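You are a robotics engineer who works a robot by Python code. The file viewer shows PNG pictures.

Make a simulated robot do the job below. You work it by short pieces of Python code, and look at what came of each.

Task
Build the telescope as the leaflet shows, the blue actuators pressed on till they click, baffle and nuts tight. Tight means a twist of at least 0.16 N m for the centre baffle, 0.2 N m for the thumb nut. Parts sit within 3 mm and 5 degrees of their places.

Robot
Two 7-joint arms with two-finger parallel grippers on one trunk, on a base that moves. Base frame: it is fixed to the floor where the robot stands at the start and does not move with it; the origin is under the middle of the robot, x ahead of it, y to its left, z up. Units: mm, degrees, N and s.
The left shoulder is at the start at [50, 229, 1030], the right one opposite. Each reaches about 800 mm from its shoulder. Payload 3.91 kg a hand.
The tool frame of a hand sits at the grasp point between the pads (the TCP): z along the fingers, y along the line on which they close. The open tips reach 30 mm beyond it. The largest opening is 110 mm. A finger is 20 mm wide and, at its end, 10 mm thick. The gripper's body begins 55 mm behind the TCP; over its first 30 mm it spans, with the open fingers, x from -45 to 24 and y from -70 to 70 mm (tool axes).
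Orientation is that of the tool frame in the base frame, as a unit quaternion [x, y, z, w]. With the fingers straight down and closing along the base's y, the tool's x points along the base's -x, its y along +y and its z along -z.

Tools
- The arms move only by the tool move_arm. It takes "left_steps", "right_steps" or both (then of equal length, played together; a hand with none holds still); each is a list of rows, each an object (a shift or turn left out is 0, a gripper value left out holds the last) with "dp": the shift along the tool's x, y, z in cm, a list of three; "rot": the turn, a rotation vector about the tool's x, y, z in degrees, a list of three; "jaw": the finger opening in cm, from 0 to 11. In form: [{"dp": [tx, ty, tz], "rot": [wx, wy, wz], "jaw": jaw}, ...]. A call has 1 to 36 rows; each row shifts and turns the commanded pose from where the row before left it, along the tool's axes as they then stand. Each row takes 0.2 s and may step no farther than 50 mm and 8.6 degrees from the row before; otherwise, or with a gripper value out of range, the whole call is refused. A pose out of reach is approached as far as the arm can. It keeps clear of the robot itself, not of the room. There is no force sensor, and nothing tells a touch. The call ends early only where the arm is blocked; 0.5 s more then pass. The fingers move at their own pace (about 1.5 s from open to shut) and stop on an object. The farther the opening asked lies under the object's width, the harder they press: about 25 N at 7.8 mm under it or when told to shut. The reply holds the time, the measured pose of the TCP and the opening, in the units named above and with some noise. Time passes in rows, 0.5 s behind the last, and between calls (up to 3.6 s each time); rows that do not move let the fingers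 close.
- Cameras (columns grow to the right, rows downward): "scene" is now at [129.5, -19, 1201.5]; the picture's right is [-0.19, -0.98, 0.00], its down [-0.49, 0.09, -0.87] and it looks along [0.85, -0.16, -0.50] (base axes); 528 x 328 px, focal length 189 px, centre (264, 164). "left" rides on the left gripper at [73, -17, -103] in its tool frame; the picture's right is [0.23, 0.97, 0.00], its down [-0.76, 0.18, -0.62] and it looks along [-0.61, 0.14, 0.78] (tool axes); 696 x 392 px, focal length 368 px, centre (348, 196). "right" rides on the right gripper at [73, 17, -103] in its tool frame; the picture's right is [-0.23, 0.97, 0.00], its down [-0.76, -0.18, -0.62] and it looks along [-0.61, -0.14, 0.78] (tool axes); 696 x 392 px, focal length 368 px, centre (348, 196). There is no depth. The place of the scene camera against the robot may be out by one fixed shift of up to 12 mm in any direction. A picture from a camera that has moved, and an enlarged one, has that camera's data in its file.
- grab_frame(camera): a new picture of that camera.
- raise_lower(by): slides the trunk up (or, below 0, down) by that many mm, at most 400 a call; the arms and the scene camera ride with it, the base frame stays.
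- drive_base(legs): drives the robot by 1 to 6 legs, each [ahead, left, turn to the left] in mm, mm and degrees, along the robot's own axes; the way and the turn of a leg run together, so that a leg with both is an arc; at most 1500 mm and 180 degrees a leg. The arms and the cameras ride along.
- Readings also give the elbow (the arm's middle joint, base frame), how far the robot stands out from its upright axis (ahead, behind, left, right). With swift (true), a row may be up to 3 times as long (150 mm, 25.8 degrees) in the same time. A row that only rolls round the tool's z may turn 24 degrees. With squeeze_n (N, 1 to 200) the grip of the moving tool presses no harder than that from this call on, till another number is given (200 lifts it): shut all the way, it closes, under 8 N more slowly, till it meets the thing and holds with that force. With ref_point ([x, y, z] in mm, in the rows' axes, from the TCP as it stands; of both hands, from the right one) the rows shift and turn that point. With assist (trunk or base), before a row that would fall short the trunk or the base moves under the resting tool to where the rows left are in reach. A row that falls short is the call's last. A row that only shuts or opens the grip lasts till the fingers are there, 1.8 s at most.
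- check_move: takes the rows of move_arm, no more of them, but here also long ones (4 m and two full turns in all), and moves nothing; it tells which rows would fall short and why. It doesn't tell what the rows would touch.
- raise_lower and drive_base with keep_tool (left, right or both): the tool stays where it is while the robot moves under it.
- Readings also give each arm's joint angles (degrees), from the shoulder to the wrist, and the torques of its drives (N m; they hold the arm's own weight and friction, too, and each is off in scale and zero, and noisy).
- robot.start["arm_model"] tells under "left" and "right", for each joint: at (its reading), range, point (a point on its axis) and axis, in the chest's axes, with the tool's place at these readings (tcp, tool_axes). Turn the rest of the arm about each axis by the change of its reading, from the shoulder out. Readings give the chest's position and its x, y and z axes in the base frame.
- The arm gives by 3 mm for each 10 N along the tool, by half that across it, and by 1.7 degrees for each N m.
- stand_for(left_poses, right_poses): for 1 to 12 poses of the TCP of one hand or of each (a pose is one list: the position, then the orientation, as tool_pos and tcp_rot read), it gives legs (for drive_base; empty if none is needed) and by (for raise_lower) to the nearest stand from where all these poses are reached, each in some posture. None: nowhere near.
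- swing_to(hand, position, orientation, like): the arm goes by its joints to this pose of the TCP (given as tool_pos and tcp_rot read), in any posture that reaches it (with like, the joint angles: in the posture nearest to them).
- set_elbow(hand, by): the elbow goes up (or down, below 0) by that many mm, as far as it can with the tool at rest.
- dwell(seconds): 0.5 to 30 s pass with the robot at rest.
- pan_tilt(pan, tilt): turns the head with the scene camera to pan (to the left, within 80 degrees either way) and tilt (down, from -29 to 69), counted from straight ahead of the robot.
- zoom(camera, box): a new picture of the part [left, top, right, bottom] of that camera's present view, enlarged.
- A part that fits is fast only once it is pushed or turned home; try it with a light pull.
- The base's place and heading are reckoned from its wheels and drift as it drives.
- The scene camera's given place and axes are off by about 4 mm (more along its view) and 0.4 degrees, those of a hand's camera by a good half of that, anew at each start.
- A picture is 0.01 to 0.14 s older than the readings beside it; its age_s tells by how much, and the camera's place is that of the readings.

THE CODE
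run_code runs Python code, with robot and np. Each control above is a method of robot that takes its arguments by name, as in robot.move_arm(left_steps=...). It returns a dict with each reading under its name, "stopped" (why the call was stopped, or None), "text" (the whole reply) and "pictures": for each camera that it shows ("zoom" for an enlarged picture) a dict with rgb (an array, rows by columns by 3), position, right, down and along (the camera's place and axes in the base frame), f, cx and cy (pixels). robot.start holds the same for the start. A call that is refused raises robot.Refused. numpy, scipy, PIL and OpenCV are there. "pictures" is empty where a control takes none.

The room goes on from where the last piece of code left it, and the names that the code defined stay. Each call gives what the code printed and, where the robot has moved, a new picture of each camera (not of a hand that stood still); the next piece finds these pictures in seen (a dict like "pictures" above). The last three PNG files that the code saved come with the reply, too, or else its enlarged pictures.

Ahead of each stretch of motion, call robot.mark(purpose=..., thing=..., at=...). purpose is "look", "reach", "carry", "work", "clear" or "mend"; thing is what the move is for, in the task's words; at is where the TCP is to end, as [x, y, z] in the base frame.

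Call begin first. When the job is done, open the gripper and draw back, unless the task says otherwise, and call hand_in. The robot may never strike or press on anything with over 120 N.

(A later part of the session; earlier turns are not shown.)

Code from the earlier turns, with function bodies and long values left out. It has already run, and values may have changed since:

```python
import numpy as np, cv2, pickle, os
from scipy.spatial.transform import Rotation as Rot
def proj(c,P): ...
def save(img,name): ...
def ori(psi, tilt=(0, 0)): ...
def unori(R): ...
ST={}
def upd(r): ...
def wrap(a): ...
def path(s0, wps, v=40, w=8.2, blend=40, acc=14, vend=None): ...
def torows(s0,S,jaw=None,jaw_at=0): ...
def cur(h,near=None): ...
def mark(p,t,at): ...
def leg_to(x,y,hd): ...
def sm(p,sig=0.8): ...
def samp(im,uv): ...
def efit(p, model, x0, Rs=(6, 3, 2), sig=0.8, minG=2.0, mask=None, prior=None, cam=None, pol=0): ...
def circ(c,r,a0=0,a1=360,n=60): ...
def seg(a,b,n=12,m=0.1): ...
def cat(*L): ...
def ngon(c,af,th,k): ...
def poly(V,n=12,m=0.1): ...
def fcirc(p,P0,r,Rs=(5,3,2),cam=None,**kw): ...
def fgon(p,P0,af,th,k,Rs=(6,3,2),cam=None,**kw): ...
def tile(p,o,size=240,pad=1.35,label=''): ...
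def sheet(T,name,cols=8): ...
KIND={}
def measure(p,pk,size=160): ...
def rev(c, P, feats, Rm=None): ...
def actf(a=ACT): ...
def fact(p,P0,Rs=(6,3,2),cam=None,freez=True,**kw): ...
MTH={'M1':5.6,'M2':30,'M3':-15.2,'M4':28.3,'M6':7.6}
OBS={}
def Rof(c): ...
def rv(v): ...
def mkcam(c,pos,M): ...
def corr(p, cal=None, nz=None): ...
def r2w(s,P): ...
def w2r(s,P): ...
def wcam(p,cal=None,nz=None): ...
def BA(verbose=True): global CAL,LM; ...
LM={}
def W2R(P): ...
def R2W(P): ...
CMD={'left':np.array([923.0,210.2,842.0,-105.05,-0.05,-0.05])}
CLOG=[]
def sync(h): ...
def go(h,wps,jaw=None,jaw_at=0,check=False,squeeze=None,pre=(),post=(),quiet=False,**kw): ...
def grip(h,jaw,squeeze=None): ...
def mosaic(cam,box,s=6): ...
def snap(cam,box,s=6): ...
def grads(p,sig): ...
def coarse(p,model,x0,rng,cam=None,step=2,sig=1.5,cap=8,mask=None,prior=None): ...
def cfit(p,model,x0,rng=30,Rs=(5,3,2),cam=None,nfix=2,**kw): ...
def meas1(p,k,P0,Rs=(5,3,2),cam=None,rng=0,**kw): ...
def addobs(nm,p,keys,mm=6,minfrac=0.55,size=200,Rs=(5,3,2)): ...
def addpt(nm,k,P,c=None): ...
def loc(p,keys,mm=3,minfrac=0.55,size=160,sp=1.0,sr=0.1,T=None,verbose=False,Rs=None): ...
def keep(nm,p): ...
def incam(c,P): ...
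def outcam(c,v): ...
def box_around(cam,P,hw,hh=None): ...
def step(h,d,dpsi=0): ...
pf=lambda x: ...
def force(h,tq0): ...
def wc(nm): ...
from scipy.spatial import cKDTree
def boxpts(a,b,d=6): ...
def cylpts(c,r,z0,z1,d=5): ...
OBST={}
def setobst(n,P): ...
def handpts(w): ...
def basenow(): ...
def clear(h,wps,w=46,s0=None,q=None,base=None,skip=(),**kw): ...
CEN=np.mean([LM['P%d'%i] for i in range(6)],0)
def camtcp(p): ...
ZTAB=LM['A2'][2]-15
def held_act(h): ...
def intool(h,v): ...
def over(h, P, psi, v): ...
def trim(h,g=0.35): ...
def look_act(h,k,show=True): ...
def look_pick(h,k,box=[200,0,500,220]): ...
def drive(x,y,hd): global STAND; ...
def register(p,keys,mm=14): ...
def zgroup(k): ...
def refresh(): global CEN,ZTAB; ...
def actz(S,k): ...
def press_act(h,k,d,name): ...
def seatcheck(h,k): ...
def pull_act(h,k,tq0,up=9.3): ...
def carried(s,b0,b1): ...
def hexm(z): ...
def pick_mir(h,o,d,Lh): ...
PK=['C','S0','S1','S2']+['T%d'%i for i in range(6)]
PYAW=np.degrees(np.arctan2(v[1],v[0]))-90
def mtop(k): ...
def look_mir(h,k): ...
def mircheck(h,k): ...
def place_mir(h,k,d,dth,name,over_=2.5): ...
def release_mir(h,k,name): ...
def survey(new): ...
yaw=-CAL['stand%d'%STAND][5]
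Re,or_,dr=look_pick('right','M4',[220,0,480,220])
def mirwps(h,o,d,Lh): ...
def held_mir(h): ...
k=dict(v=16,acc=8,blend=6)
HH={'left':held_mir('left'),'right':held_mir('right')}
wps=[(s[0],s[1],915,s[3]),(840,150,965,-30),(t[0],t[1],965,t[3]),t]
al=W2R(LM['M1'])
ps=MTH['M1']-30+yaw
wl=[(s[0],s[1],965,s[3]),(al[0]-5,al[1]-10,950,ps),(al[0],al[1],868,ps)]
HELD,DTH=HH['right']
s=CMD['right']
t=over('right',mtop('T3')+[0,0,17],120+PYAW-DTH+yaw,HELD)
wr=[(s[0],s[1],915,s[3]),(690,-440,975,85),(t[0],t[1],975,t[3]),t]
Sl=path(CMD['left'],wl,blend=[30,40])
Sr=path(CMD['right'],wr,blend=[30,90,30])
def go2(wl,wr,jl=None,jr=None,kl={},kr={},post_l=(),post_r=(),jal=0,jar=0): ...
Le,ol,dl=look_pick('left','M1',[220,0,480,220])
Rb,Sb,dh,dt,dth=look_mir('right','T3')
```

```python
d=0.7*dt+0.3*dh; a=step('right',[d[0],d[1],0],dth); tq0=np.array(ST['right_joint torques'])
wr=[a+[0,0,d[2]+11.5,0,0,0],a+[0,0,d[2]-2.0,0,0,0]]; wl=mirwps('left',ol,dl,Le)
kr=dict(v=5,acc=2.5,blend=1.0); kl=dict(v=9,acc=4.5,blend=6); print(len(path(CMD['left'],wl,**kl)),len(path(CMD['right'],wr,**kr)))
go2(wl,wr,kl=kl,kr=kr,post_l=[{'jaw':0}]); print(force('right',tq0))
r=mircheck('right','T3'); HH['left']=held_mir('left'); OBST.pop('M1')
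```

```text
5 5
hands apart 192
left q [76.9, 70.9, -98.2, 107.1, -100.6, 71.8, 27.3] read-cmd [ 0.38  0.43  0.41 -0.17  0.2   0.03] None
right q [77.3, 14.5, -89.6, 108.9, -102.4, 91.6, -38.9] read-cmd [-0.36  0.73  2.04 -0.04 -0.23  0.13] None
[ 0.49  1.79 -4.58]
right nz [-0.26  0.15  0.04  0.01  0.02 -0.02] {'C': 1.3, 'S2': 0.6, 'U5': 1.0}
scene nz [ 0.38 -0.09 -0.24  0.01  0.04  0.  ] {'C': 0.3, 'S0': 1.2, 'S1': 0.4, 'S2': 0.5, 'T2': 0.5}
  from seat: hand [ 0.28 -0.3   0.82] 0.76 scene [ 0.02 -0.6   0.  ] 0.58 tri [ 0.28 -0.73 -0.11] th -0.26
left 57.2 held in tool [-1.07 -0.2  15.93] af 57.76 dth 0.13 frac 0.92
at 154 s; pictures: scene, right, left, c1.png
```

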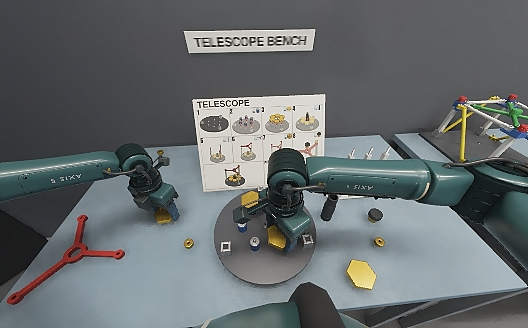

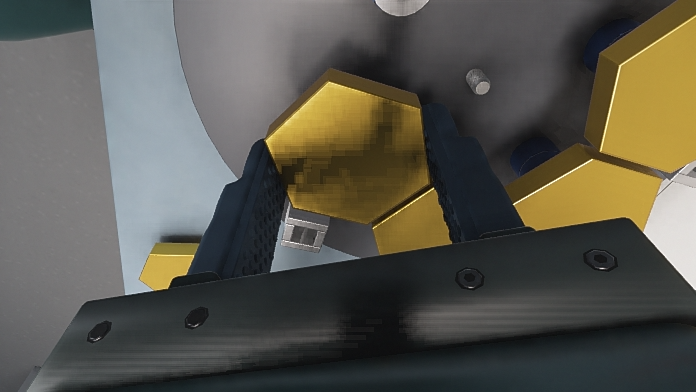

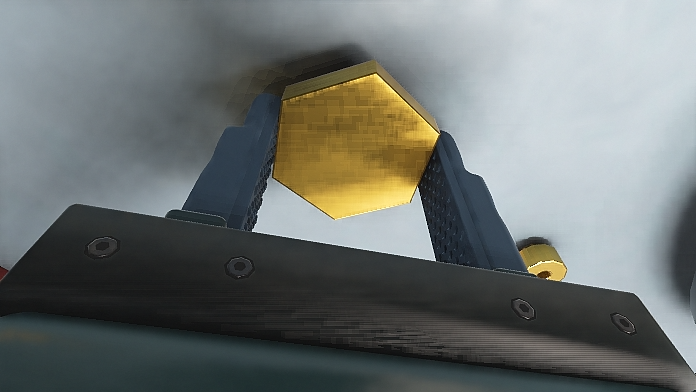

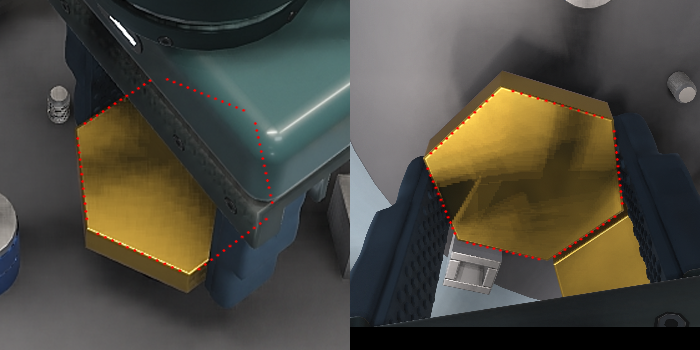

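```python
release_mir('right','T3','fourth mirror')
s=CMD['right']; ar=W2R(LM['M3']); ps=MTH['M3']+90+yaw
wr=[(s[0],s[1],960,s[3]),(ar[0]+5,ar[1]+10,945,ps),(ar[0],ar[1],868,ps)]
HELD,DTH=HH['left']; s=CMD['left']; t=over('left',mtop('T1')+[0,0,17],0+PYAW-DTH+yaw,HELD)
wl=[(s[0],s[1]-5,965,s[3]),(t[0],t[1],970,t[3]),t]
clear('left',wl,58,blend=[60,35]); clear('right',wr,78,blend=[30,40])
mark('carry','fifth mirror',t-[0,0,17,0])
go2(wl,wr,jr=78,jar=3,kl=dict(blend=[60,35],v=32),kr=dict(blend=[30,40]))
S=survey(['U0','U3'])
Re,or_,dr=look_pick('right','M3',[220,0,480,220])
Lb,Sb,dh,dt,dth=look_mir('left','T1')
```

```text
clear(hand,arm): {'S1': (40, 999), 'aP1': (21, 999), 'aP2': (32, 999), 'mT5': (35, 999), 'mT0': (10, 999), 'mT3': (36, 999)} ikerr 0.0 j7 27..94 elbz 1129 q [ 85.  38. -94. 118. -96.  86.  94.] rows 12
clear(hand,arm): {'M3': (14, 999), 'S2': (38, 999), 'aP2': (32, 999), 'mT4': (13, 999), 'mT5': (27, 999), 'mT0': (36, 999), 'mT3': (7, 999)} ikerr 0.0 j7 -38..-8 elbz 1085 q [  68.   56.  -89.  133. -111.   86.  -10.] rows 11
hands apart 125
left q [85.6, 37.8, -93.9, 118.0, -96.3, 85.8, 93.5] read-cmd [-0.48 -1.21 -2.64 -0.3   0.    0.  ] None
right q [67.7, 55.9, -87.8, 133.4, -110.0, 86.6, -10.8] read-cmd [-1.3   0.56 -1.8   0.15  0.36  0.28] None
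scene nz [ 0.05 -0.04 -0.09  0.01  0.01 -0.02] {'C': 0.3, 'S1': 0.1, 'S2': 0.4, 'T2': 0.2, 'U4': 0.4, 'U5': 0.3}
U0 off [ 2.86 -3.14] af 59.01 th 0.46 frac 0.31
U3 off [ 0.06 -0.57] af 57.31 th -0.15 frac 1.00
M3 seen-expected [-0.53 -0.33] [ 57.61 -15.49] 0.71 part-tcp [  0.68   1.41 -45.  ]
left nz [-0.13  0.59 -0.82  0.02 -0.08 -0.11] {'C': 1.0, 'S2': 0.1, 'U4': 0.8, 'U5': 0.4}
scene nz [ 0.04 -0.04 -0.09  0.01  0.01 -0.02] {'C': 0.3, 'S1': 0.1, 'S2': 0.4, 'T2': 0.2, 'U4': 0.4, 'U5': 0.3, 'U3': 0.0}
to seat: hand [  1.06   1.79 -14.18] 0.78 af 57.23 scene [  0.67   2.15 -14.18] 0.76 tri [  0.87   1.96 -14.42] 0.21 dth 0.45 -0.14
at 158 s; pictures: scene, right, left, c2.png, c1.png
```

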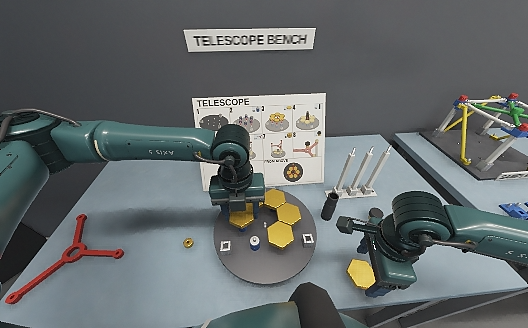

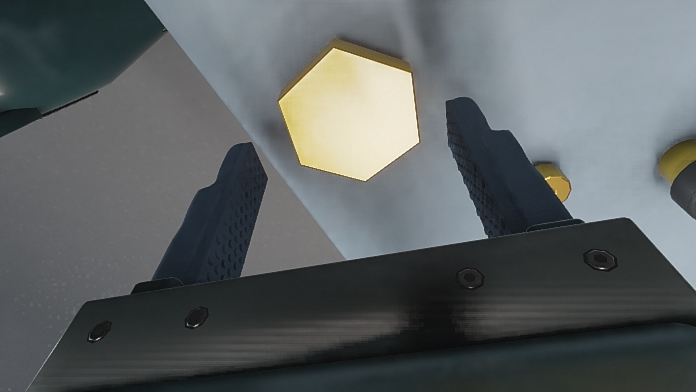

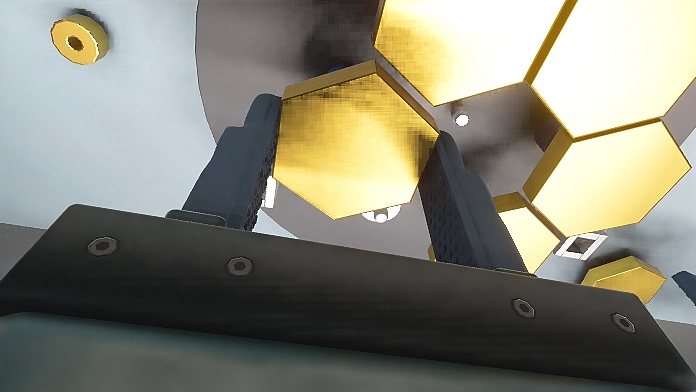

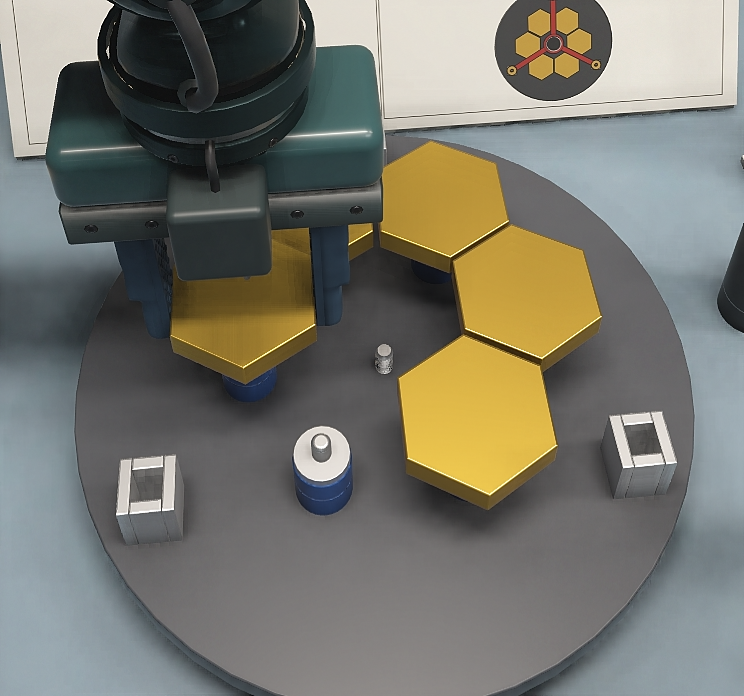

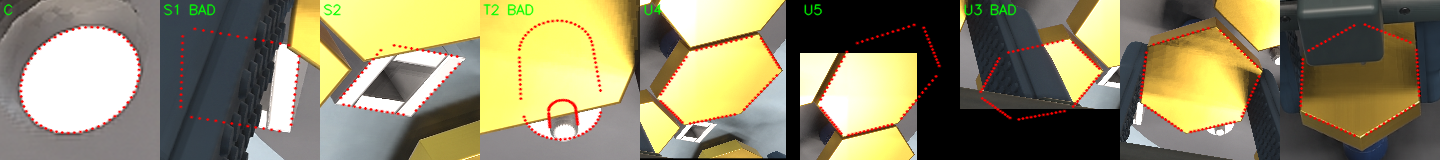

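```python
d=dt; a=step('left',[d[0],d[1],0],0.15); tq0=np.array(ST['left_joint torques'])
wl=[a+[0,0,d[2]+12,0,0,0],a+[0,0,d[2]-1.8,0,0,0]]; wr=mirwps('right',or_,dr,Re)
kl=dict(v=5,acc=2.5,blend=1.0); kr=dict(v=9,acc=4.5,blend=6); print(len(path(CMD['left'],wl,**kl)),len(path(CMD['right'],wr,**kr)))
go2(wl,wr,kl=kl,kr=kr,post_r=[{'jaw':0}]); print(force('left',tq0))
r=mircheck('left','T1'); HH['right']=held_mir('right'); OBST.pop('M3')
```

```text
5 5
hands apart 125
left q [84.0, 38.0, -94.9, 117.5, -98.3, 84.6, 93.5] read-cmd [ 0.61 -0.25 -0.3   0.11  0.11 -0.11] None
right q [64.2, 54.7, -89.9, 130.8, -114.9, 83.9, -10.3] read-cmd [-1.03 -1.25 -1.17 -0.18  0.06  0.04] None
[-0.75 -1.09 -1.52]
left nz [-0.16  0.03  0.13  0.06 -0.04  0.02] {'C': 0.5, 'S1': 0.3, 'S2': 0.6, 'T2': 0.3, 'U4': 0.8}
scene nz [ 0.06 -0.05 -0.08  0.01  0.01 -0.01] {'C': 0.2, 'S1': 0.2, 'S2': 0.4, 'T2': 0.2, 'U4': 0.5, 'U5': 0.2, 'U3': 0.0}
  from seat: hand [ 0.06 -0.47 -0.1 ] 0.94 scene [ 0.25 -0.18  0.  ] 0.72 tri [ 0.18 -0.31  0.14] th -0.06
right 57.3 held in tool [ 0.6  -0.09 14.12] af 56.97 dth 0.13 frac 0.79
at 161 s; pictures: scene, right, left, c1.png
```

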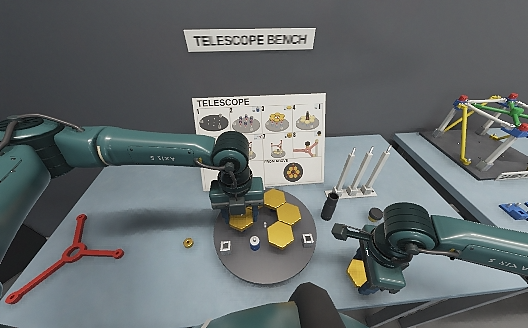

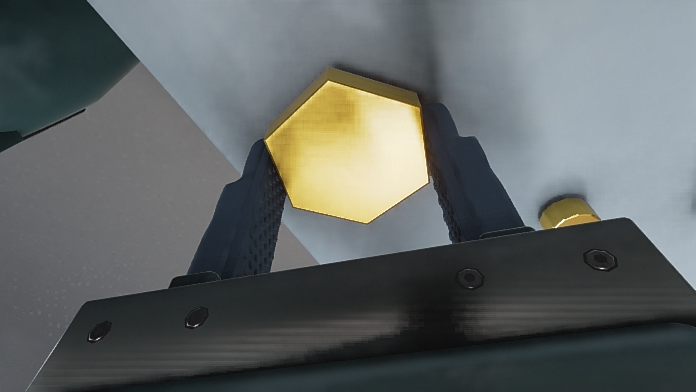

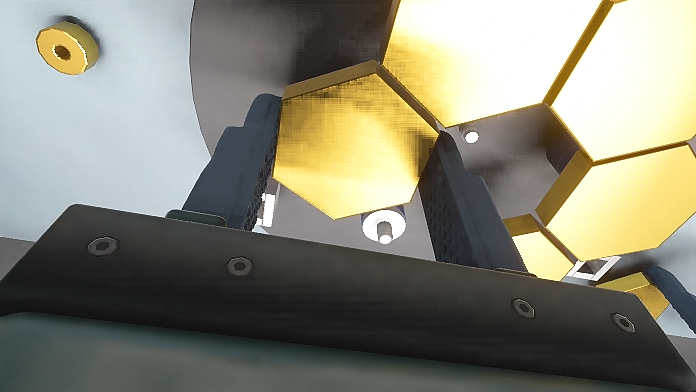

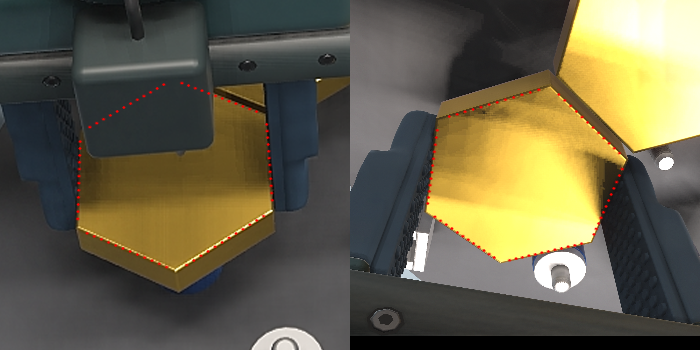

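```python
release_mir('left','T1','fifth mirror')
SC=np.mean([LM['H%d'%i] for i in range(3)],0); print(SC,LM['HH'],[ (np.linalg.norm(LM['H%d'%i]-SC).round(2),np.degrees(np.arctan2(*(LM['H%d'%i]-SC)[1::-1])).round(2)) for i in range(3)])
SAZ=np.mean([wrap(np.degrees(np.arctan2(*(LM['H%d'%i]-SC)[1::-1]))-o_) for i,o_ in [(0,120),(1,-120),(2,0)]]); print(SAZ)
g=W2R(SC+36*np.array([np.cos(np.radians(SAZ)),np.sin(np.radians(SAZ)),0]))
s=CMD['left']; wl=[(s[0],s[1],965,s[3]),(g[0],g[1]-15,950,SAZ+yaw),(g[0],g[1],875,SAZ+yaw)]
HELD,DTH=HH['right']; s=CMD['right']; t=over('right',mtop('T2')+[0,0,18],60+PYAW-DTH+yaw,HELD)
wr=[(s[0],s[1],960,s[3]),(t[0]-5,t[1]-10,975,t[3]),t]
clear('left',wl,58,blend=[30,40]); clear('right',wr,58,blend=[50,35])
mark('carry','sixth mirror',t-[0,0,17,0])
go2(wl,wr,jl=40,jal=3,kl=dict(blend=[30,40]),kr=dict(blend=[50,35],v=30))
S=survey(['U0','U1'])
Rb,Sb,dh,dt,dth=look_mir('right','T2')
```

```text
[743.86 377.23 811.19] [743.82 377.24 811.19] [(np.float64(114.85), np.float64(142.76)), (np.float64(114.83), np.float64(-97.22)), (np.float64(114.81), np.float64(22.75))]
22.762268823129034
clear(hand,arm): {'S1': (39, 999), 'aP2': (31, 999), 'mT5': (35, 999), 'mT0': (9, 999), 'mT3': (37, 999), 'mT1': (2, 999)} ikerr 0.0 j7 37..93 elbz 1130 q [  84.  102. -101.  102.  -93.   73.   37.] rows 16
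clear(hand,arm): {'S1': (42, 999), 'aP2': (20, 999), 'mT4': (35, 999), 'mT0': (36, 999), 'mT3': (10, 999), 'mT1': (12, 999)} ikerr 0.0 j7 -10..26 elbz 1073 q [  78.    4.  -88.  103. -101.   94.   25.] rows 12
hands apart 126
left q [79.7, 102.4, -97.3, 102.8, -91.7, 72.5, 36.6] read-cmd [ 0.99  0.09  0.9  -0.2  -0.09 -0.14] None
right q [79.3, 3.7, -88.1, 102.8, -100.2, 93.6, 25.5] read-cmd [-0.02  0.32 -0.63 -0.09 -0.1  -0.06] None
scene nz [-0.16 -0.04 -0.06  0.02 -0.   -0.02] {'S1': 0.4, 'S2': 0.5, 'U4': 0.1, 'U3': 1.0}
U0 off [3.46 2.76] af 58.46 th 4.08 frac 0.26
U1 off [ 2.58 -0.81] af 58.92 th -0.15 frac 0.29
right nz [-0.15 -0.01  1.24 -0.03 -0.07 -0.15] {'C': 1.4, 'U4': 2.8, 'U5': 0.7}
scene nz [-0.16 -0.04 -0.06  0.02 -0.   -0.02] {'S1': 0.4, 'S2': 0.5, 'U4': 0.1, 'U3': 1.0}
to seat: hand [  0.66   0.28 -17.18] 0.82 af 56.37 scene [  1.87   0.87 -17.18] 0.36 tri [  1.21   0.87 -15.94] 0.01 dth 0.33 -0.10
at 165 s; pictures: scene, right, left, c2.png, c1.png
```

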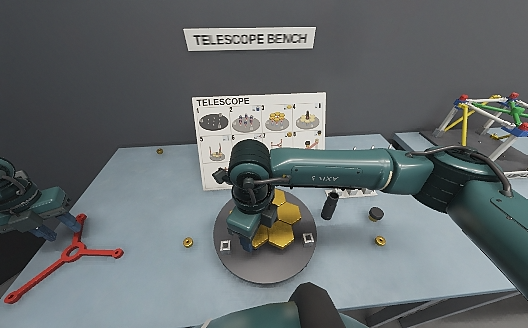

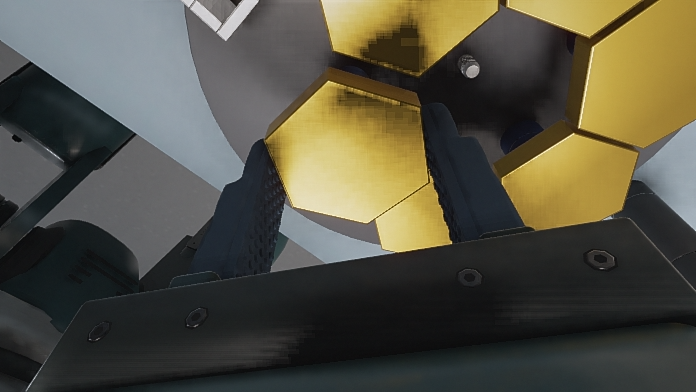

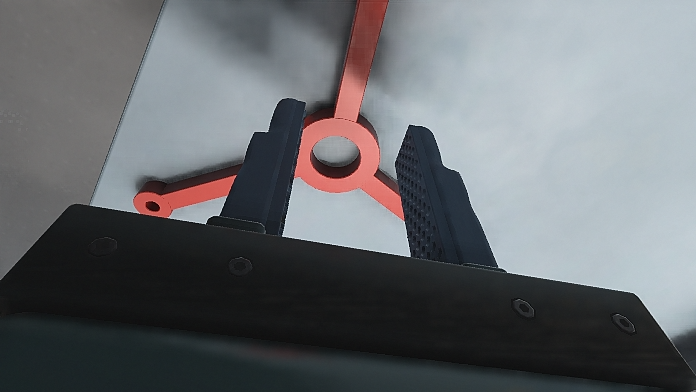

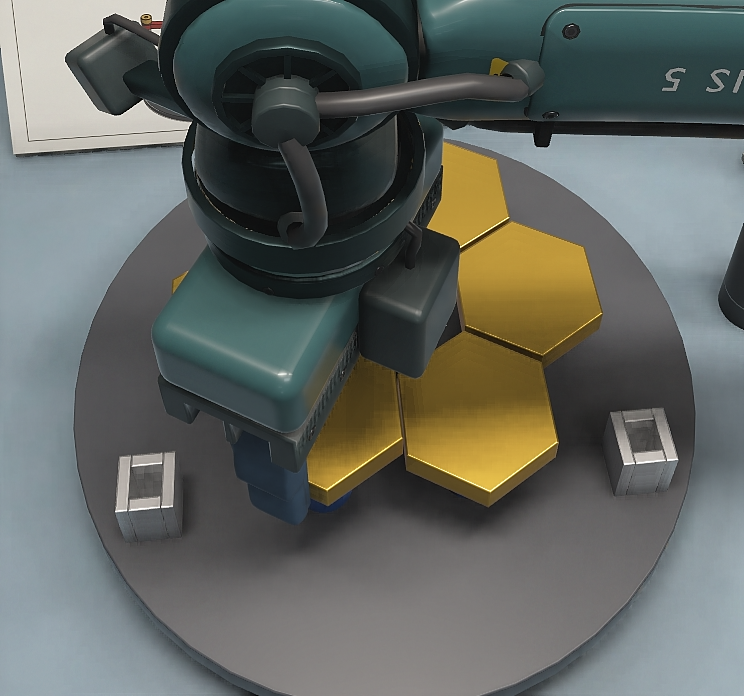

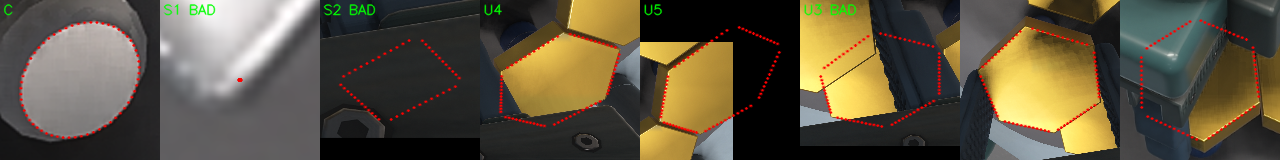

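```python
lib11=r'''
def occl(p,extra=()):
    # mask(uv)->visible, for a hand picture: body, fingers, and extra point sets (world)
    h=p['cam']; c=wcam(p); H,W=p['rgb'].shape[:2]; m=np.zeros((H,W),np.uint8); s=p['f']/368.
    to=lambda uv:(np.array(uv,float)-[348,196])*s+[p['cx'],p['cy']]
    body=[(-50,330),(72,200),(645,290),(750,420),(-50,420)] if h=='left' else [(-50,420),(80,297),(632,214),(750,330),(750,420)]
    cv2.fillPoly(m,[to(body).astype(np.int32)],255)
    q=dict(p); q['wc']=c; P,R=camtcp(q); w=p['st'][h+'_grip_width']
    sets=[R.apply(boxpts((-11,sg*(w/2-1),z0),(11,sg*(w/2+t),z1),50))+P for sg in(-1,1) for z0,z1,t in((5,31,11),(-55,12,19))]+list(extra)
    for S in sets: cv2.fillConvexPoly(m,cv2.convexHull(proj(c,S).astype(np.int32)),255)
    m=cv2.dilate(m,np.ones((int(3*s),int(3*s)),np.uint8))
    return lambda uv:m[np.clip(uv[:,1].astype(int),0,H-1),np.clip(uv[:,0].astype(int),0,W-1)]==0
def lmcurve(k,c):
    kd=KIND[k]
    if kd[0]=='c': return circ(LM[k],kd[1],n=24)
    if kd[0]=='a': return rev(c,LM[k]-[0,0,15],actf())
    return poly(ngon(LM[k],kd[1],MTH.get(k,PYAW),kd[3]),10 if kd[3]==6 else 8)
def loc2(p,keys,extra=(),Rs=(14,8,4,3),sp=1.0,sr=0.1,more=()):
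    c=p.get('wc') or wcam(p); A,T=cat(*([lmcurve(k,c) for k in keys]+list(more))); o_=c['position']
    fr=((A-o_)@c['along'])>20; A=A[fr];T=T[fr]
    mask=occl(p,extra) if p['cam']!='scene' else None
    c0=wcam(p); d0=np.r_[c['position']-c0['position'],Rot.from_matrix(Rof(c)@Rof(c0).T).as_rotvec(degrees=True)]
    mdl=lambda x:((A-o_-x[:3])@rv(x[3:])+o_,T)
    o=efit(p,mdl,np.zeros(6),Rs,cam=c,mask=mask,prior=lambda x:3*np.r_[(x+d0)[:3]/sp,(x+d0)[3:]/sr])
    x=o['x']; p['wc']=mkcam(c,o_+x[:3],rv(x[3:])@Rof(c)); print(p['cam'],'loc2',x+d0,'n',o['n'],'of',len(o['e']),'rms %.2f'%o['rms']); p['o2']=o
    return p['wc']
def overlay(p,uvs,name,s=0.4,cols=((255,0,0),(0,255,0),(0,120,255),(255,0,255))):
    im=cv2.resize(p['rgb'],None,fx=s,fy=s,interpolation=cv2.INTER_AREA if s<1 else cv2.INTER_CUBIC)
    for uv,col in zip(uvs,cols):
        for q in uv:
            if abs(q).max()<2e4: cv2.circle(im,tuple(int(round(v)) for v in (q*s-0.5)*16),18,col,-1,cv2.LINE_AA,4)
    if name: save(im,name)
    return im
'''
open('/workdir/lib11.py','w').write(lib11); exec(lib11)
for n in('U0','U1'): LM[n]=np.r_[mtop('T'+n[1])[:2],LM['U4'][2]]; MTH[n]=PYAW+30
LM['U3'][2]=LM['U4'][2]
P0=outcam(Rb['wc'],HELD); V=ngon(P0,59,PYAW+30,6)
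c=loc2(Rb,['U0','U1','U3','U4','U5','C','S1'],[np.vstack([V,V-[0,0,12]])])
P0=outcam(c,HELD); oh=cfit(Rb,hexm(P0[2]),[P0[0],P0[1],57.4,PYAW+30],0,(8,4,2),c); print(mtop('T2')-np.r_[oh['x'][:2],P0[2]],oh['x'][2:])
overlay(Rb,[Rb['o2']['e'],oh['uv']],'c1',0.35);
```

```text
right loc2 [-4.92  0.92 -0.11 -0.46 -1.36  0.5 ] n 118 of 143 rms 0.72
[  2.04   1.16 -15.14] [57.2  30.09]
at 165 s; pictures: c1.png
```

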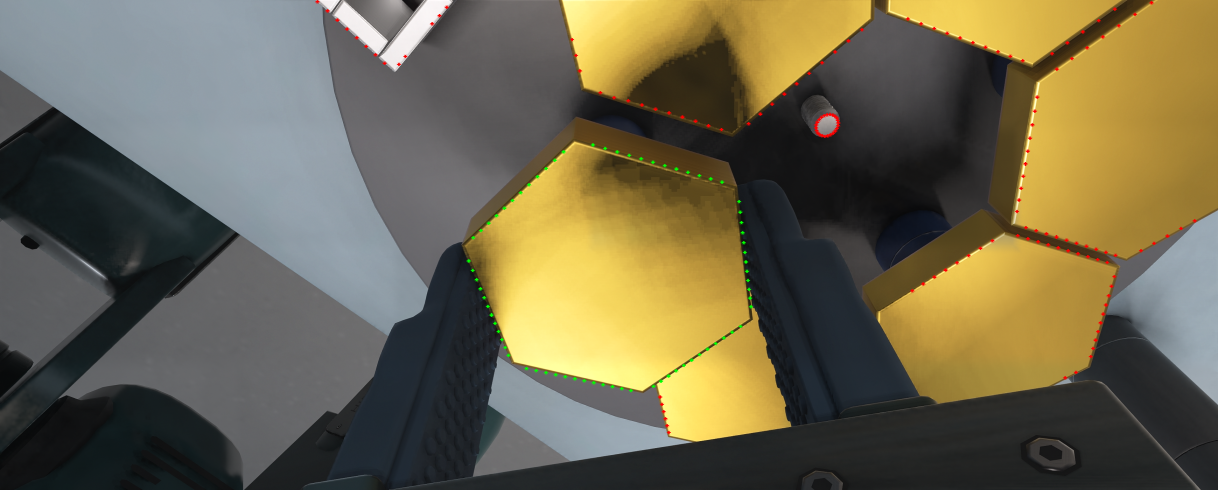

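```python
s_=open('/workdir/lib11.py').read().replace("prior=lambda x:3*np.r_[(x+d0)[:3]/sp,(x+d0)[3:]/sr]","prior=lambda x:np.tile(0.2*np.r_[(x+d0)[:3]/sp,(x+d0)[3:]/sr],400)")
open('/workdir/lib11.py','w').write(s_); exec(s_)
Rb['wc']=wcam(Rb); c=loc(Rb,['C']); c=loc2(Rb,['U0','U1','U3','U4','U5','C','S1'],[np.vstack([V,V-[0,0,12]])])
P0=outcam(c,HELD); oh=cfit(Rb,hexm(P0[2]),[P0[0],P0[1],57.4,PYAW+30],0,(8,4,2),c); print(mtop('T2')-np.r_[oh['x'][:2],P0[2]],oh['x'][2:])
PK+=['U0','U1']
r=place_mir('right','T2',np.array([1.25,0.85,-16.0]),0.0,'sixth mirror',2.0)
```

```text
right nz [ 0.   -0.58  0.28 -0.02 -0.   -0.  ] {'C': 0.1}
right loc2 [-0.2  -0.26  0.83 -0.02 -0.01 -0.06] n 98 of 134 rms 0.81
[  0.76   0.61 -16.82] [56.39 29.54]
  rows 5 read-cmd [-0.66  0.66  2.19 -0.    0.15 -0.18]
  F [-0.54 -0.56 -5.07] 57.2
right nz [0.27 0.68 0.32 0.04 0.01 0.04] {'C': 0.5, 'S1': 0.3, 'U4': 0.5}
scene nz [-0.31 -0.09 -0.04  0.02 -0.02 -0.  ] {'S1': 0.4, 'S2': 0.4, 'U4': 0.5, 'U5': 1.6, 'U3': 0.9}
  from seat: hand [0.53 0.34 1.43] 0.99 scene [ 0.05 -0.23  0.  ] 0.46 tri [-0.03 -0.25  0.17] th 0.02
at 166 s; pictures: scene, right, c1.png
```

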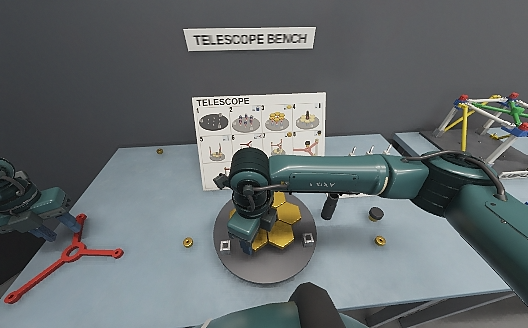

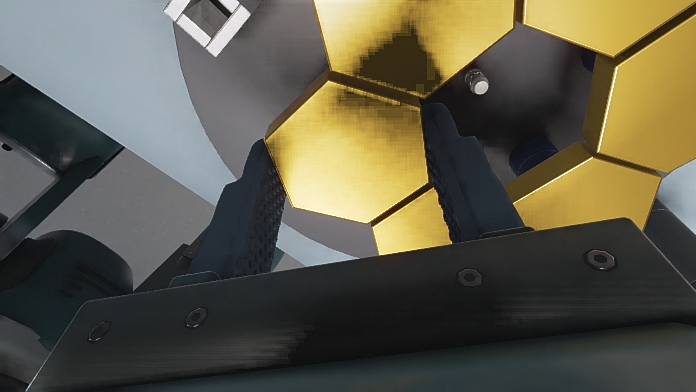

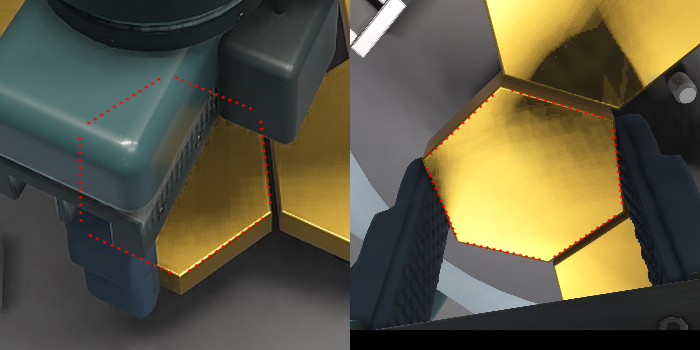

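```python
release_mir('right','T2','sixth mirror')
s=CMD['right']; a=W2R(LM['B'])
wps=[(s[0],s[1],965,s[3]),(a[0]-15,a[1]+15,985,135),(a[0],a[1],938,141)]
q=clear('right',wps,56,blend=[30,35]); clear('right',[(a[0],a[1],903,141)],46,s0=wps[-1],q=q)
mark('reach','baffle',[a[0],a[1],903])
go('right',wps,blend=[30,35],jaw=48,jaw_at=3); trim('right')
PK=['C','S0','S1','S2','U3','U4','U5']
S=survey(['U0','U1','U2','U3','U4','U5'])
Rh,o,d=look_pick('right','B',[220,0,480,220])
```

```text
clear(hand,arm): {'post0': (42, 101), 'B': (12, 999), 'S1': (38, 999), 'mT4': (35, 999), 'mT0': (34, 999), 'mT3': (12, 999), 'mT1': (10, 999), 'mT2': (1, 999)} ikerr 0.0 j7 -90..26 elbz 1090 q [ 82.  34. -83.  99. -96.  93. -90.] rows 14
clear(hand,arm): {'post0': (42, 73), 'B': (3, 139)} ikerr 0.0 j7 -90..-90 elbz 1098 q [ 79.  34. -85.  98. -99.  90. -90.] rows 3
right t 170.1 p [ 789.5 -300.8  936.8] psi 140.85 tilt [0.15 0.07] w 48.1 q [82.0, 33.5, -83.5, 98.1, -96.2, 92.9, -89.9] elb [585.2, -520.0, 1110.9] tq [14.42, -0.6, 6.24, 1.4, -0.19, -0.14, 0.05] stop None
  rows 14 read-cmd [-0.25  0.12 -1.2  -0.15  0.15  0.07]
scene nz [ 0.29 -0.11  0.01  0.01  0.03  0.01] {'C': 0.2, 'S0': 0.5, 'S1': 0.4, 'S2': 0.3, 'U3': 0.7, 'U4': 0.6, 'U5': 0.2}
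U0 off [0.11 0.17] af 57.58 th -0.06 frac 1.00
U1 off [ 0.13 -0.53] af 57.47 th 0.09 frac 0.99
U2 off [ 0.06 -0.43] af 57.20 th 0.23 frac 1.00
U3 off [-0.07 -0.51] af 57.24 th -0.16 frac 1.00
U4 off [0.22 0.11] af 57.43 th 0.25 frac 1.00
U5 off [-0.3  -0.46] af 57.65 th 0.04 frac 1.00
B seen-expected [-0.8   0.31] [10.46] 0.85 part-tcp [ -0.43   1.16 -39.  ]
at 170 s; pictures: scene, right, c2.png, c1.png
```

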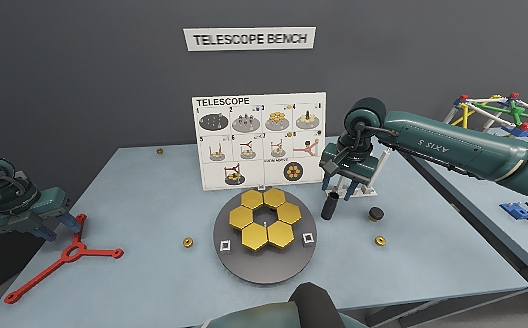

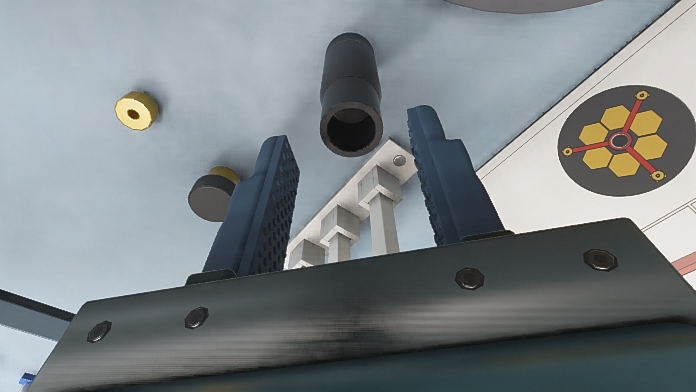

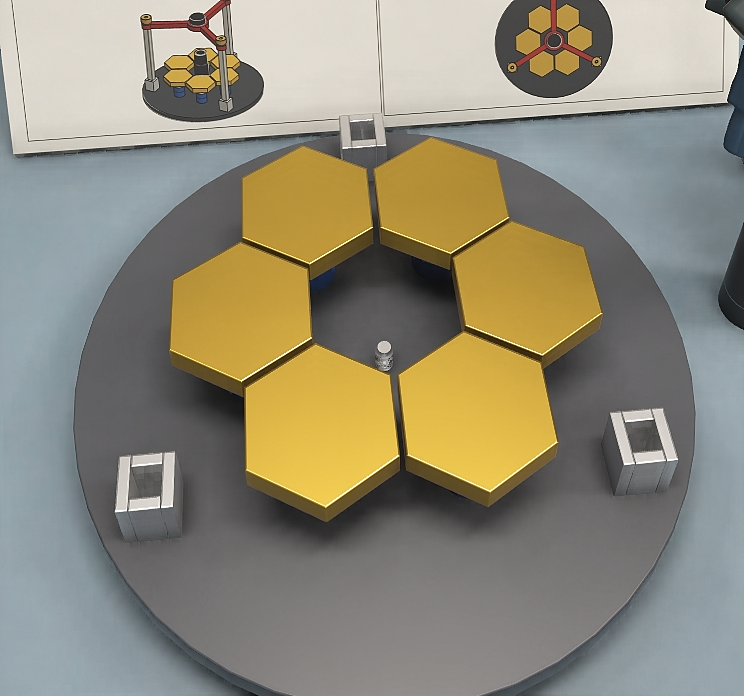

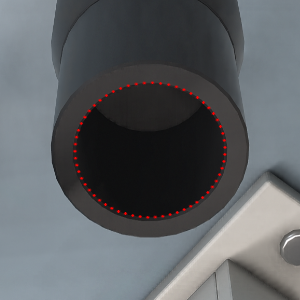

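```python
keep('S20',S)
for n in ['U0','U1','U2']: OBS['S20'][n]=meas1(S,n,LM[n],cam=S['wc'],Rs=(3,2))
Rh=snap('right',[100,10,440,230]); T=addobs('Rh',Rh,['B','N2'],mm=3); BA(False); refresh(); c=Rh['wc']=wc('Rh')
def baff(x): return [('near',x[0],0),('sil',x[0],0,66),('sil',x[1],76,97),('full',10.45,97.2),('far',x[1],97.2)]
o=efit(Rh,lambda x:rev(c,(x[0],x[1],ZTAB),baff(x[2:])),[LM['B'][0],LM['B'][1],15.7,14],(8,4,3),cam=c); print(o['x'],o['frac'],LM['B']); BF=baff(o['x'][2:])
P,R=camtcp(Rh); d=np.r_[o['x'][:2],ZTAB+104]-P; print(d)
go('right',[step('right',[d[0],d[1],-8]),step('right',d)],v=16,acc=8,blend=6,post=[{'jaw':0}],quiet=True); print(ST['right_grip_width'])
Ri=snap('right',[280,10,420,230]); c=Ri['wc']=wcam(Ri); P,R=camtcp(Ri)
q=cfit(Ri,lambda x:rev(c,(x[0],x[1],ZTAB),BF),P[:2],40,(6,4,3),c); Pb=np.r_[q['x'],ZTAB]; print('bottom in tool',R.inv().apply(Pb-P),q['frac']); HELD=incam(c,Pb)
q2=fcirc(Ri,Pb+[0,0,97.2],10.45,Rs=(10,5,3),cam=c); print('top in tool',R.inv().apply(q2['P']-P),q2['x'][2])
sheet([tile(Rh,o,450),tile(Ri,q,450)],'c1')
```

```text
B [ 788.21 -306.91   10.47] [-0.84  0.28] 0.79 0.87
N2 [ 694.2  -419.79    3.4 ] [0.24 0.34] 0.48 0.77
scene [-0.91 -2.68  6.37 -0.1   0.05  0.12] +- [0.99 1.95 1.61 0.03 0.04 0.04]
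shift [ 0.46 -0.15  1.94 -5.79  4.79  0.  ] +- [0.75 0.76 2.56 0.79 0.81 0.01]
left [-1.43  0.34  0.86 -0.03 -0.12  0.05] +- [0.4  0.82 1.   0.09 0.07 0.06]
right [-1.75 -1.6  -2.42  0.14  0.23 -0.03] +- [0.34 0.8  0.99 0.07 0.06 0.06]
stand0 [-1.   -0.7   0.05 -0.   -0.01 -0.01] +- [0.69 0.74 0.25 0.02 0.02 0.05]
stand1 [-0.  0.  0. -0.  0.  0.] +- [0. 0. 0. 0. 0. 0.]
stand2 [ 0.27 -5.88 -0.14  0.01  0.01 -0.11] +- [0.62 0.59 0.23 0.03 0.03 0.05]
stand3 [ 1.01 -7.9  -0.08  0.02  0.01 -0.12] +- [0.8  0.75 0.24 0.03 0.03 0.05]
stand4 [ 0.87 -6.03  0.14 -0.    0.01 -0.51] +- [0.51 0.48 0.23 0.03 0.03 0.05]
Rg rms 0.06 [-0.07  0.52 -0.1   0.02  0.   -0.01] []
S20 rms 0.19 [ 0.04 -0.01 -0.05 -0.    0.01  0.  ] []
Rh rms 0.36 [ 0.48  0.08  0.76  0.01  0.02 -0.08] []
[ 788.99 -307.48   15.86   13.91] 0.9338235294117647 [ 788.91 -307.4   896.78]
[ -0.02   0.65 -33.29]
  rows 5 read-cmd [ 1.05  0.03 -0.29 -0.1   0.1   0.05]
27.4
bottom in tool [  0.4   -0.35 104.66] 0.7058823529411765
top in tool [ 0.55 -0.2   7.46] 10.524572032837002
at 172 s; pictures: scene, right, c1.png
```

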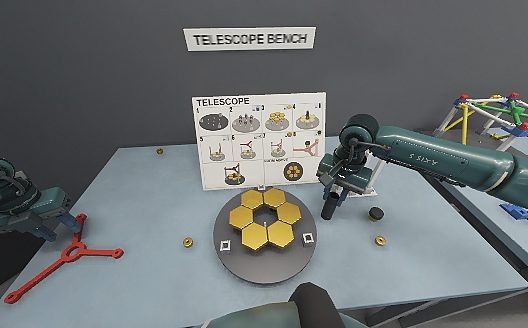

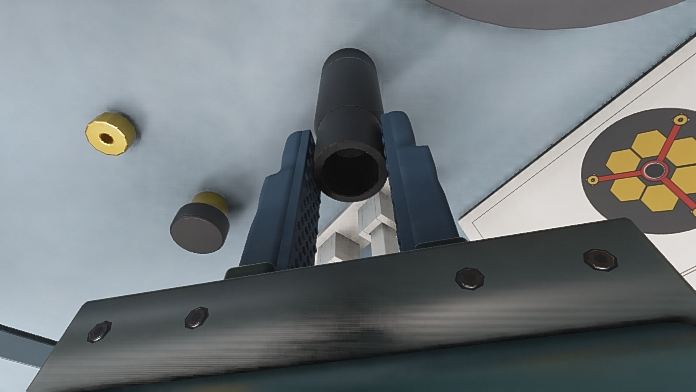

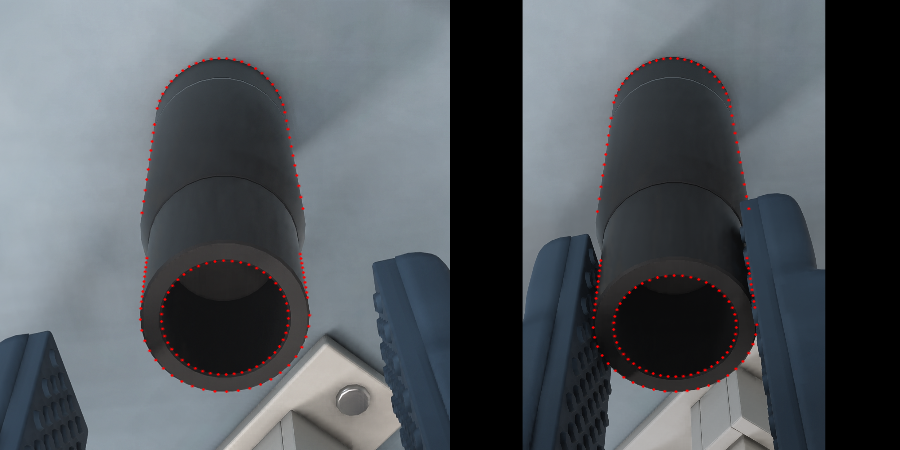

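```python
OBST.pop('B'); PK=['C','S0','S1','S2']+['U%d'%i for i in range(6)]
CS=np.r_[np.mean([LM['T%d'%i] for i in range(6)],0)[:2]*0.5+LM['C'][:2]*0.5,LM['C'][2]]; print(CS,LM['C'],CEN)
s=CMD['right']; t=over('right',CS+[0,0,5],232,HELD)
wps=[(s[0],s[1],1010,150),(t[0],t[1],1030,225),t]
clear('right',wps,28,blend=[35,30])
mark('carry','baffle',t-[0,0,6,0])
go('right',wps,blend=[35,30]); trim('right')
def look_rev(h,feats,keys,ref_h,Rm0=None,tilt=True,box=[0,0,696,280]):
    Lh=snap(h,box,5); c=loc(Lh,keys,minfrac=0.6); P0=outcam(c,HELD)
    ex=[cylpts(P0,17,P0[2],P0[2]+ref_h,20)]
    c=loc2(Lh,keys,ex); P0=outcam(c,HELD)
    S=snap('scene',box_around('scene',P0,75,70)); cs=loc(S,keys,mm=2.5,minfrac=0.7)
    oh=cfit(Lh,lambda x:rev(c,(x[0],x[1],P0[2]),feats,Rot.from_rotvec([x[2],x[3],0],degrees=True)),[P0[0],P0[1],0,0],0,(8,4,3),c,prior=lambda x:np.tile(x[2:]*0.1,50))
    os_=cfit(S,lambda x:rev(cs,(x[0],x[1],P0[2]),feats),P0[:2],6,(3,2),cs)
    print('hand',P0,'fit',oh['x'],'%.2f'%oh['frac'],'scene',os_['x'],'%.2f'%os_['frac'])
    a=overlay(Lh,[Lh['o2']['e'],oh['uv']],None,0.3); b=tile(S,os_,a.shape[0],pad=1.6); save(np.hstack([a,b]),'c1')
    return Lh,S,oh,os_,P0
Rj,Sj,oh,os_,P0=look_rev('right',BF,[k for k in PK if k!='C'],97)
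print('to stud',CS-P0)
```

```text
[ 755.17 -117.93  847.07] [ 755.18 -117.94  847.07] [ 754.98 -117.98  844.66]
clear(hand,arm): {'post0': (43, 85), 'mT4': (40, 999), 'mT5': (40, 999), 'mT0': (42, 999), 'mT3': (42, 999), 'mT1': (40, 999), 'mT2': (40, 999)} ikerr 0.0 j7 -157..-91 elbz 1105 q [  85.    7.  -85.   96.  -94.   95. -157.] rows 15
right t 175.5 p [ 754.7 -111.3  955.4] psi -127.90 tilt [0. 0.] w 27.4 q [85.0, 6.7, -85.3, 95.3, -94.6, 94.6, -156.9] elb [658.0, -395.6, 1122.4] tq [13.72, -0.3, 6.61, 1.0, -0.21, -0.12, -0.06] stop None
  rows 15 read-cmd [ 0.51  0.02 -1.2   0.1   0.    0.  ]
right nz [ 0.79  0.04  0.15  0.1   0.02 -0.3 ] {'S0': 0.2, 'S1': 0.8, 'U2': 0.2, 'U5': 1.1}
right loc2 [ 0.58  0.06  0.3   0.03 -0.01 -0.07] n 75 of 159 rms 0.50
scene nz [ 0.01  0.03 -0.16  0.    0.   -0.  ] {'S1': 0.3, 'S2': 0.6, 'U1': 0.2, 'U2': 0.2, 'U3': 0.2, 'U4': 0.6}
hand [ 754.95 -119.22  851.57] fit [ 754.58 -119.31   -0.08    0.03] 0.81 scene [ 755.18 -119.79] 0.62
to stud [ 0.22  1.29 -4.51]
at 175 s; pictures: scene, right, c1.png
```

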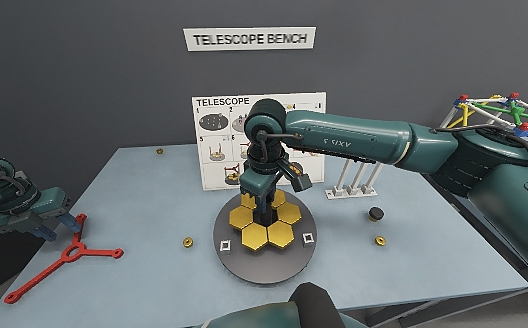

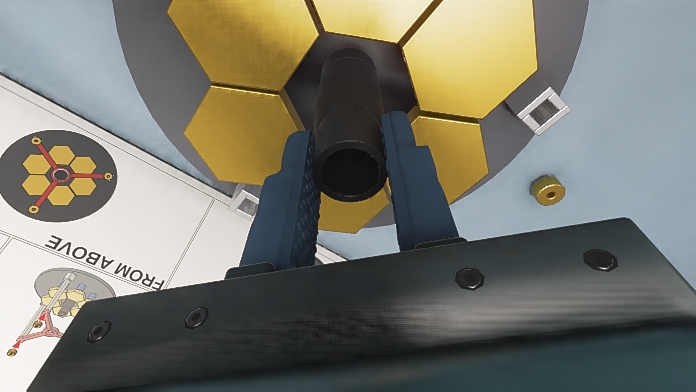

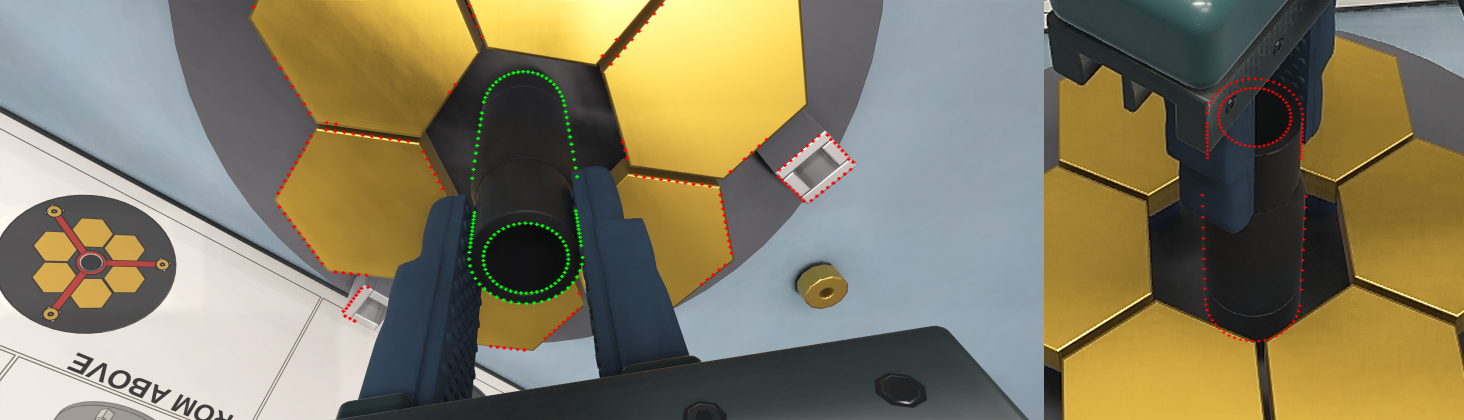

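```python
tq0=np.array(ST['right_joint torques'])
def camz(h):
    p=robot.grab_frame(camera=h)['pictures'][h]; return p['position'][2]
zc0=camz('right'); zb0=P0[2]; cmd0=CMD['right'][2]
def rep(h,tag=''):
    z=camz(h); print(tag,'bottom z %.2f'%(zb0+z-zc0),'cmd %.2f'%(zb0+CMD[h][2]-cmd0),'F',force(h,tq0),'tq7',ST[h+'_joint torques'][6],'j7',ST[h+'_joint angles'][6],'w',ST[h+'_grip_width'])
mark('work','baffle',step('right',[0.3,1.6,-17]))
go('right',[step('right',[0.3,1.6,-2]),step('right',[0.3,1.6,-9])],v=4,acc=2,blend=1,quiet=True); rep('right')
```

```text
rows 4 read-cmd [-0.77  0.11  2.02  0.07 -0.05  0.1 ]
 bottom z 843.27 cmd 842.57 F [-0.31  1.47  0.25] tq7 -0.03 j7 -156.9 w 27.4
at 176 s; pictures: scene, right
```

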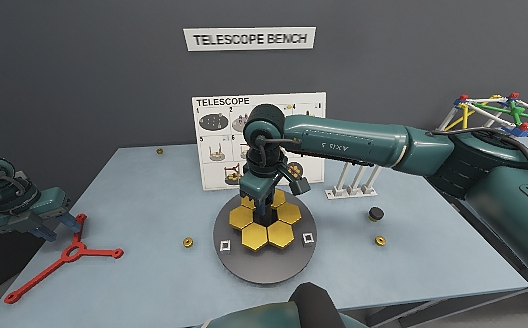

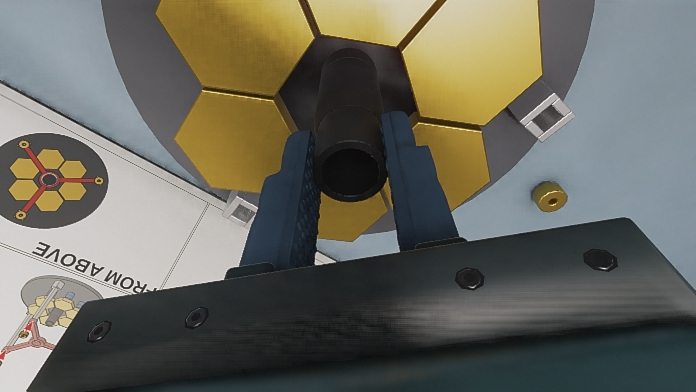

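```python
go('right',[step('right',[0,0,-4])],v=2,acc=2,quiet=True); rep('right')
def truez(h,keys,ref_h=97,r=17):
    Lh=snap(h,[0,0,696,280],5); c=loc(Lh,keys,minfrac=0.6); P0=outcam(c,HELD); c=loc2(Lh,keys,[cylpts(P0,r,P0[2],P0[2]+ref_h,20)]); return Lh,outcam(c,HELD)
Rk,Pk=truez('right',PK[1:]); print(Pk)
```

```text
rows 3 read-cmd [-0.17 -0.09  0.02  0.07 -0.1  -0.05]
 bottom z 839.77 cmd 838.57 F [-0.64  1.48  0.35] tq7 0.03 j7 -156.9 w 27.4
right nz [ 0.06 -0.37  0.06 -0.   -0.05  0.04] {'S0': 0.9, 'S1': 0.5, 'U1': 3.8, 'U2': 1.8, 'U5': 0.7}
right loc2 [-0.21 -0.02  0.42 -0.01 -0.02 -0.03] n 128 of 212 rms 0.76
[ 754.73 -117.24  839.74]
at 177 s; pictures: scene, right, 2127_zoom.png, 2128_zoom.png, 2129_zoom.png
```

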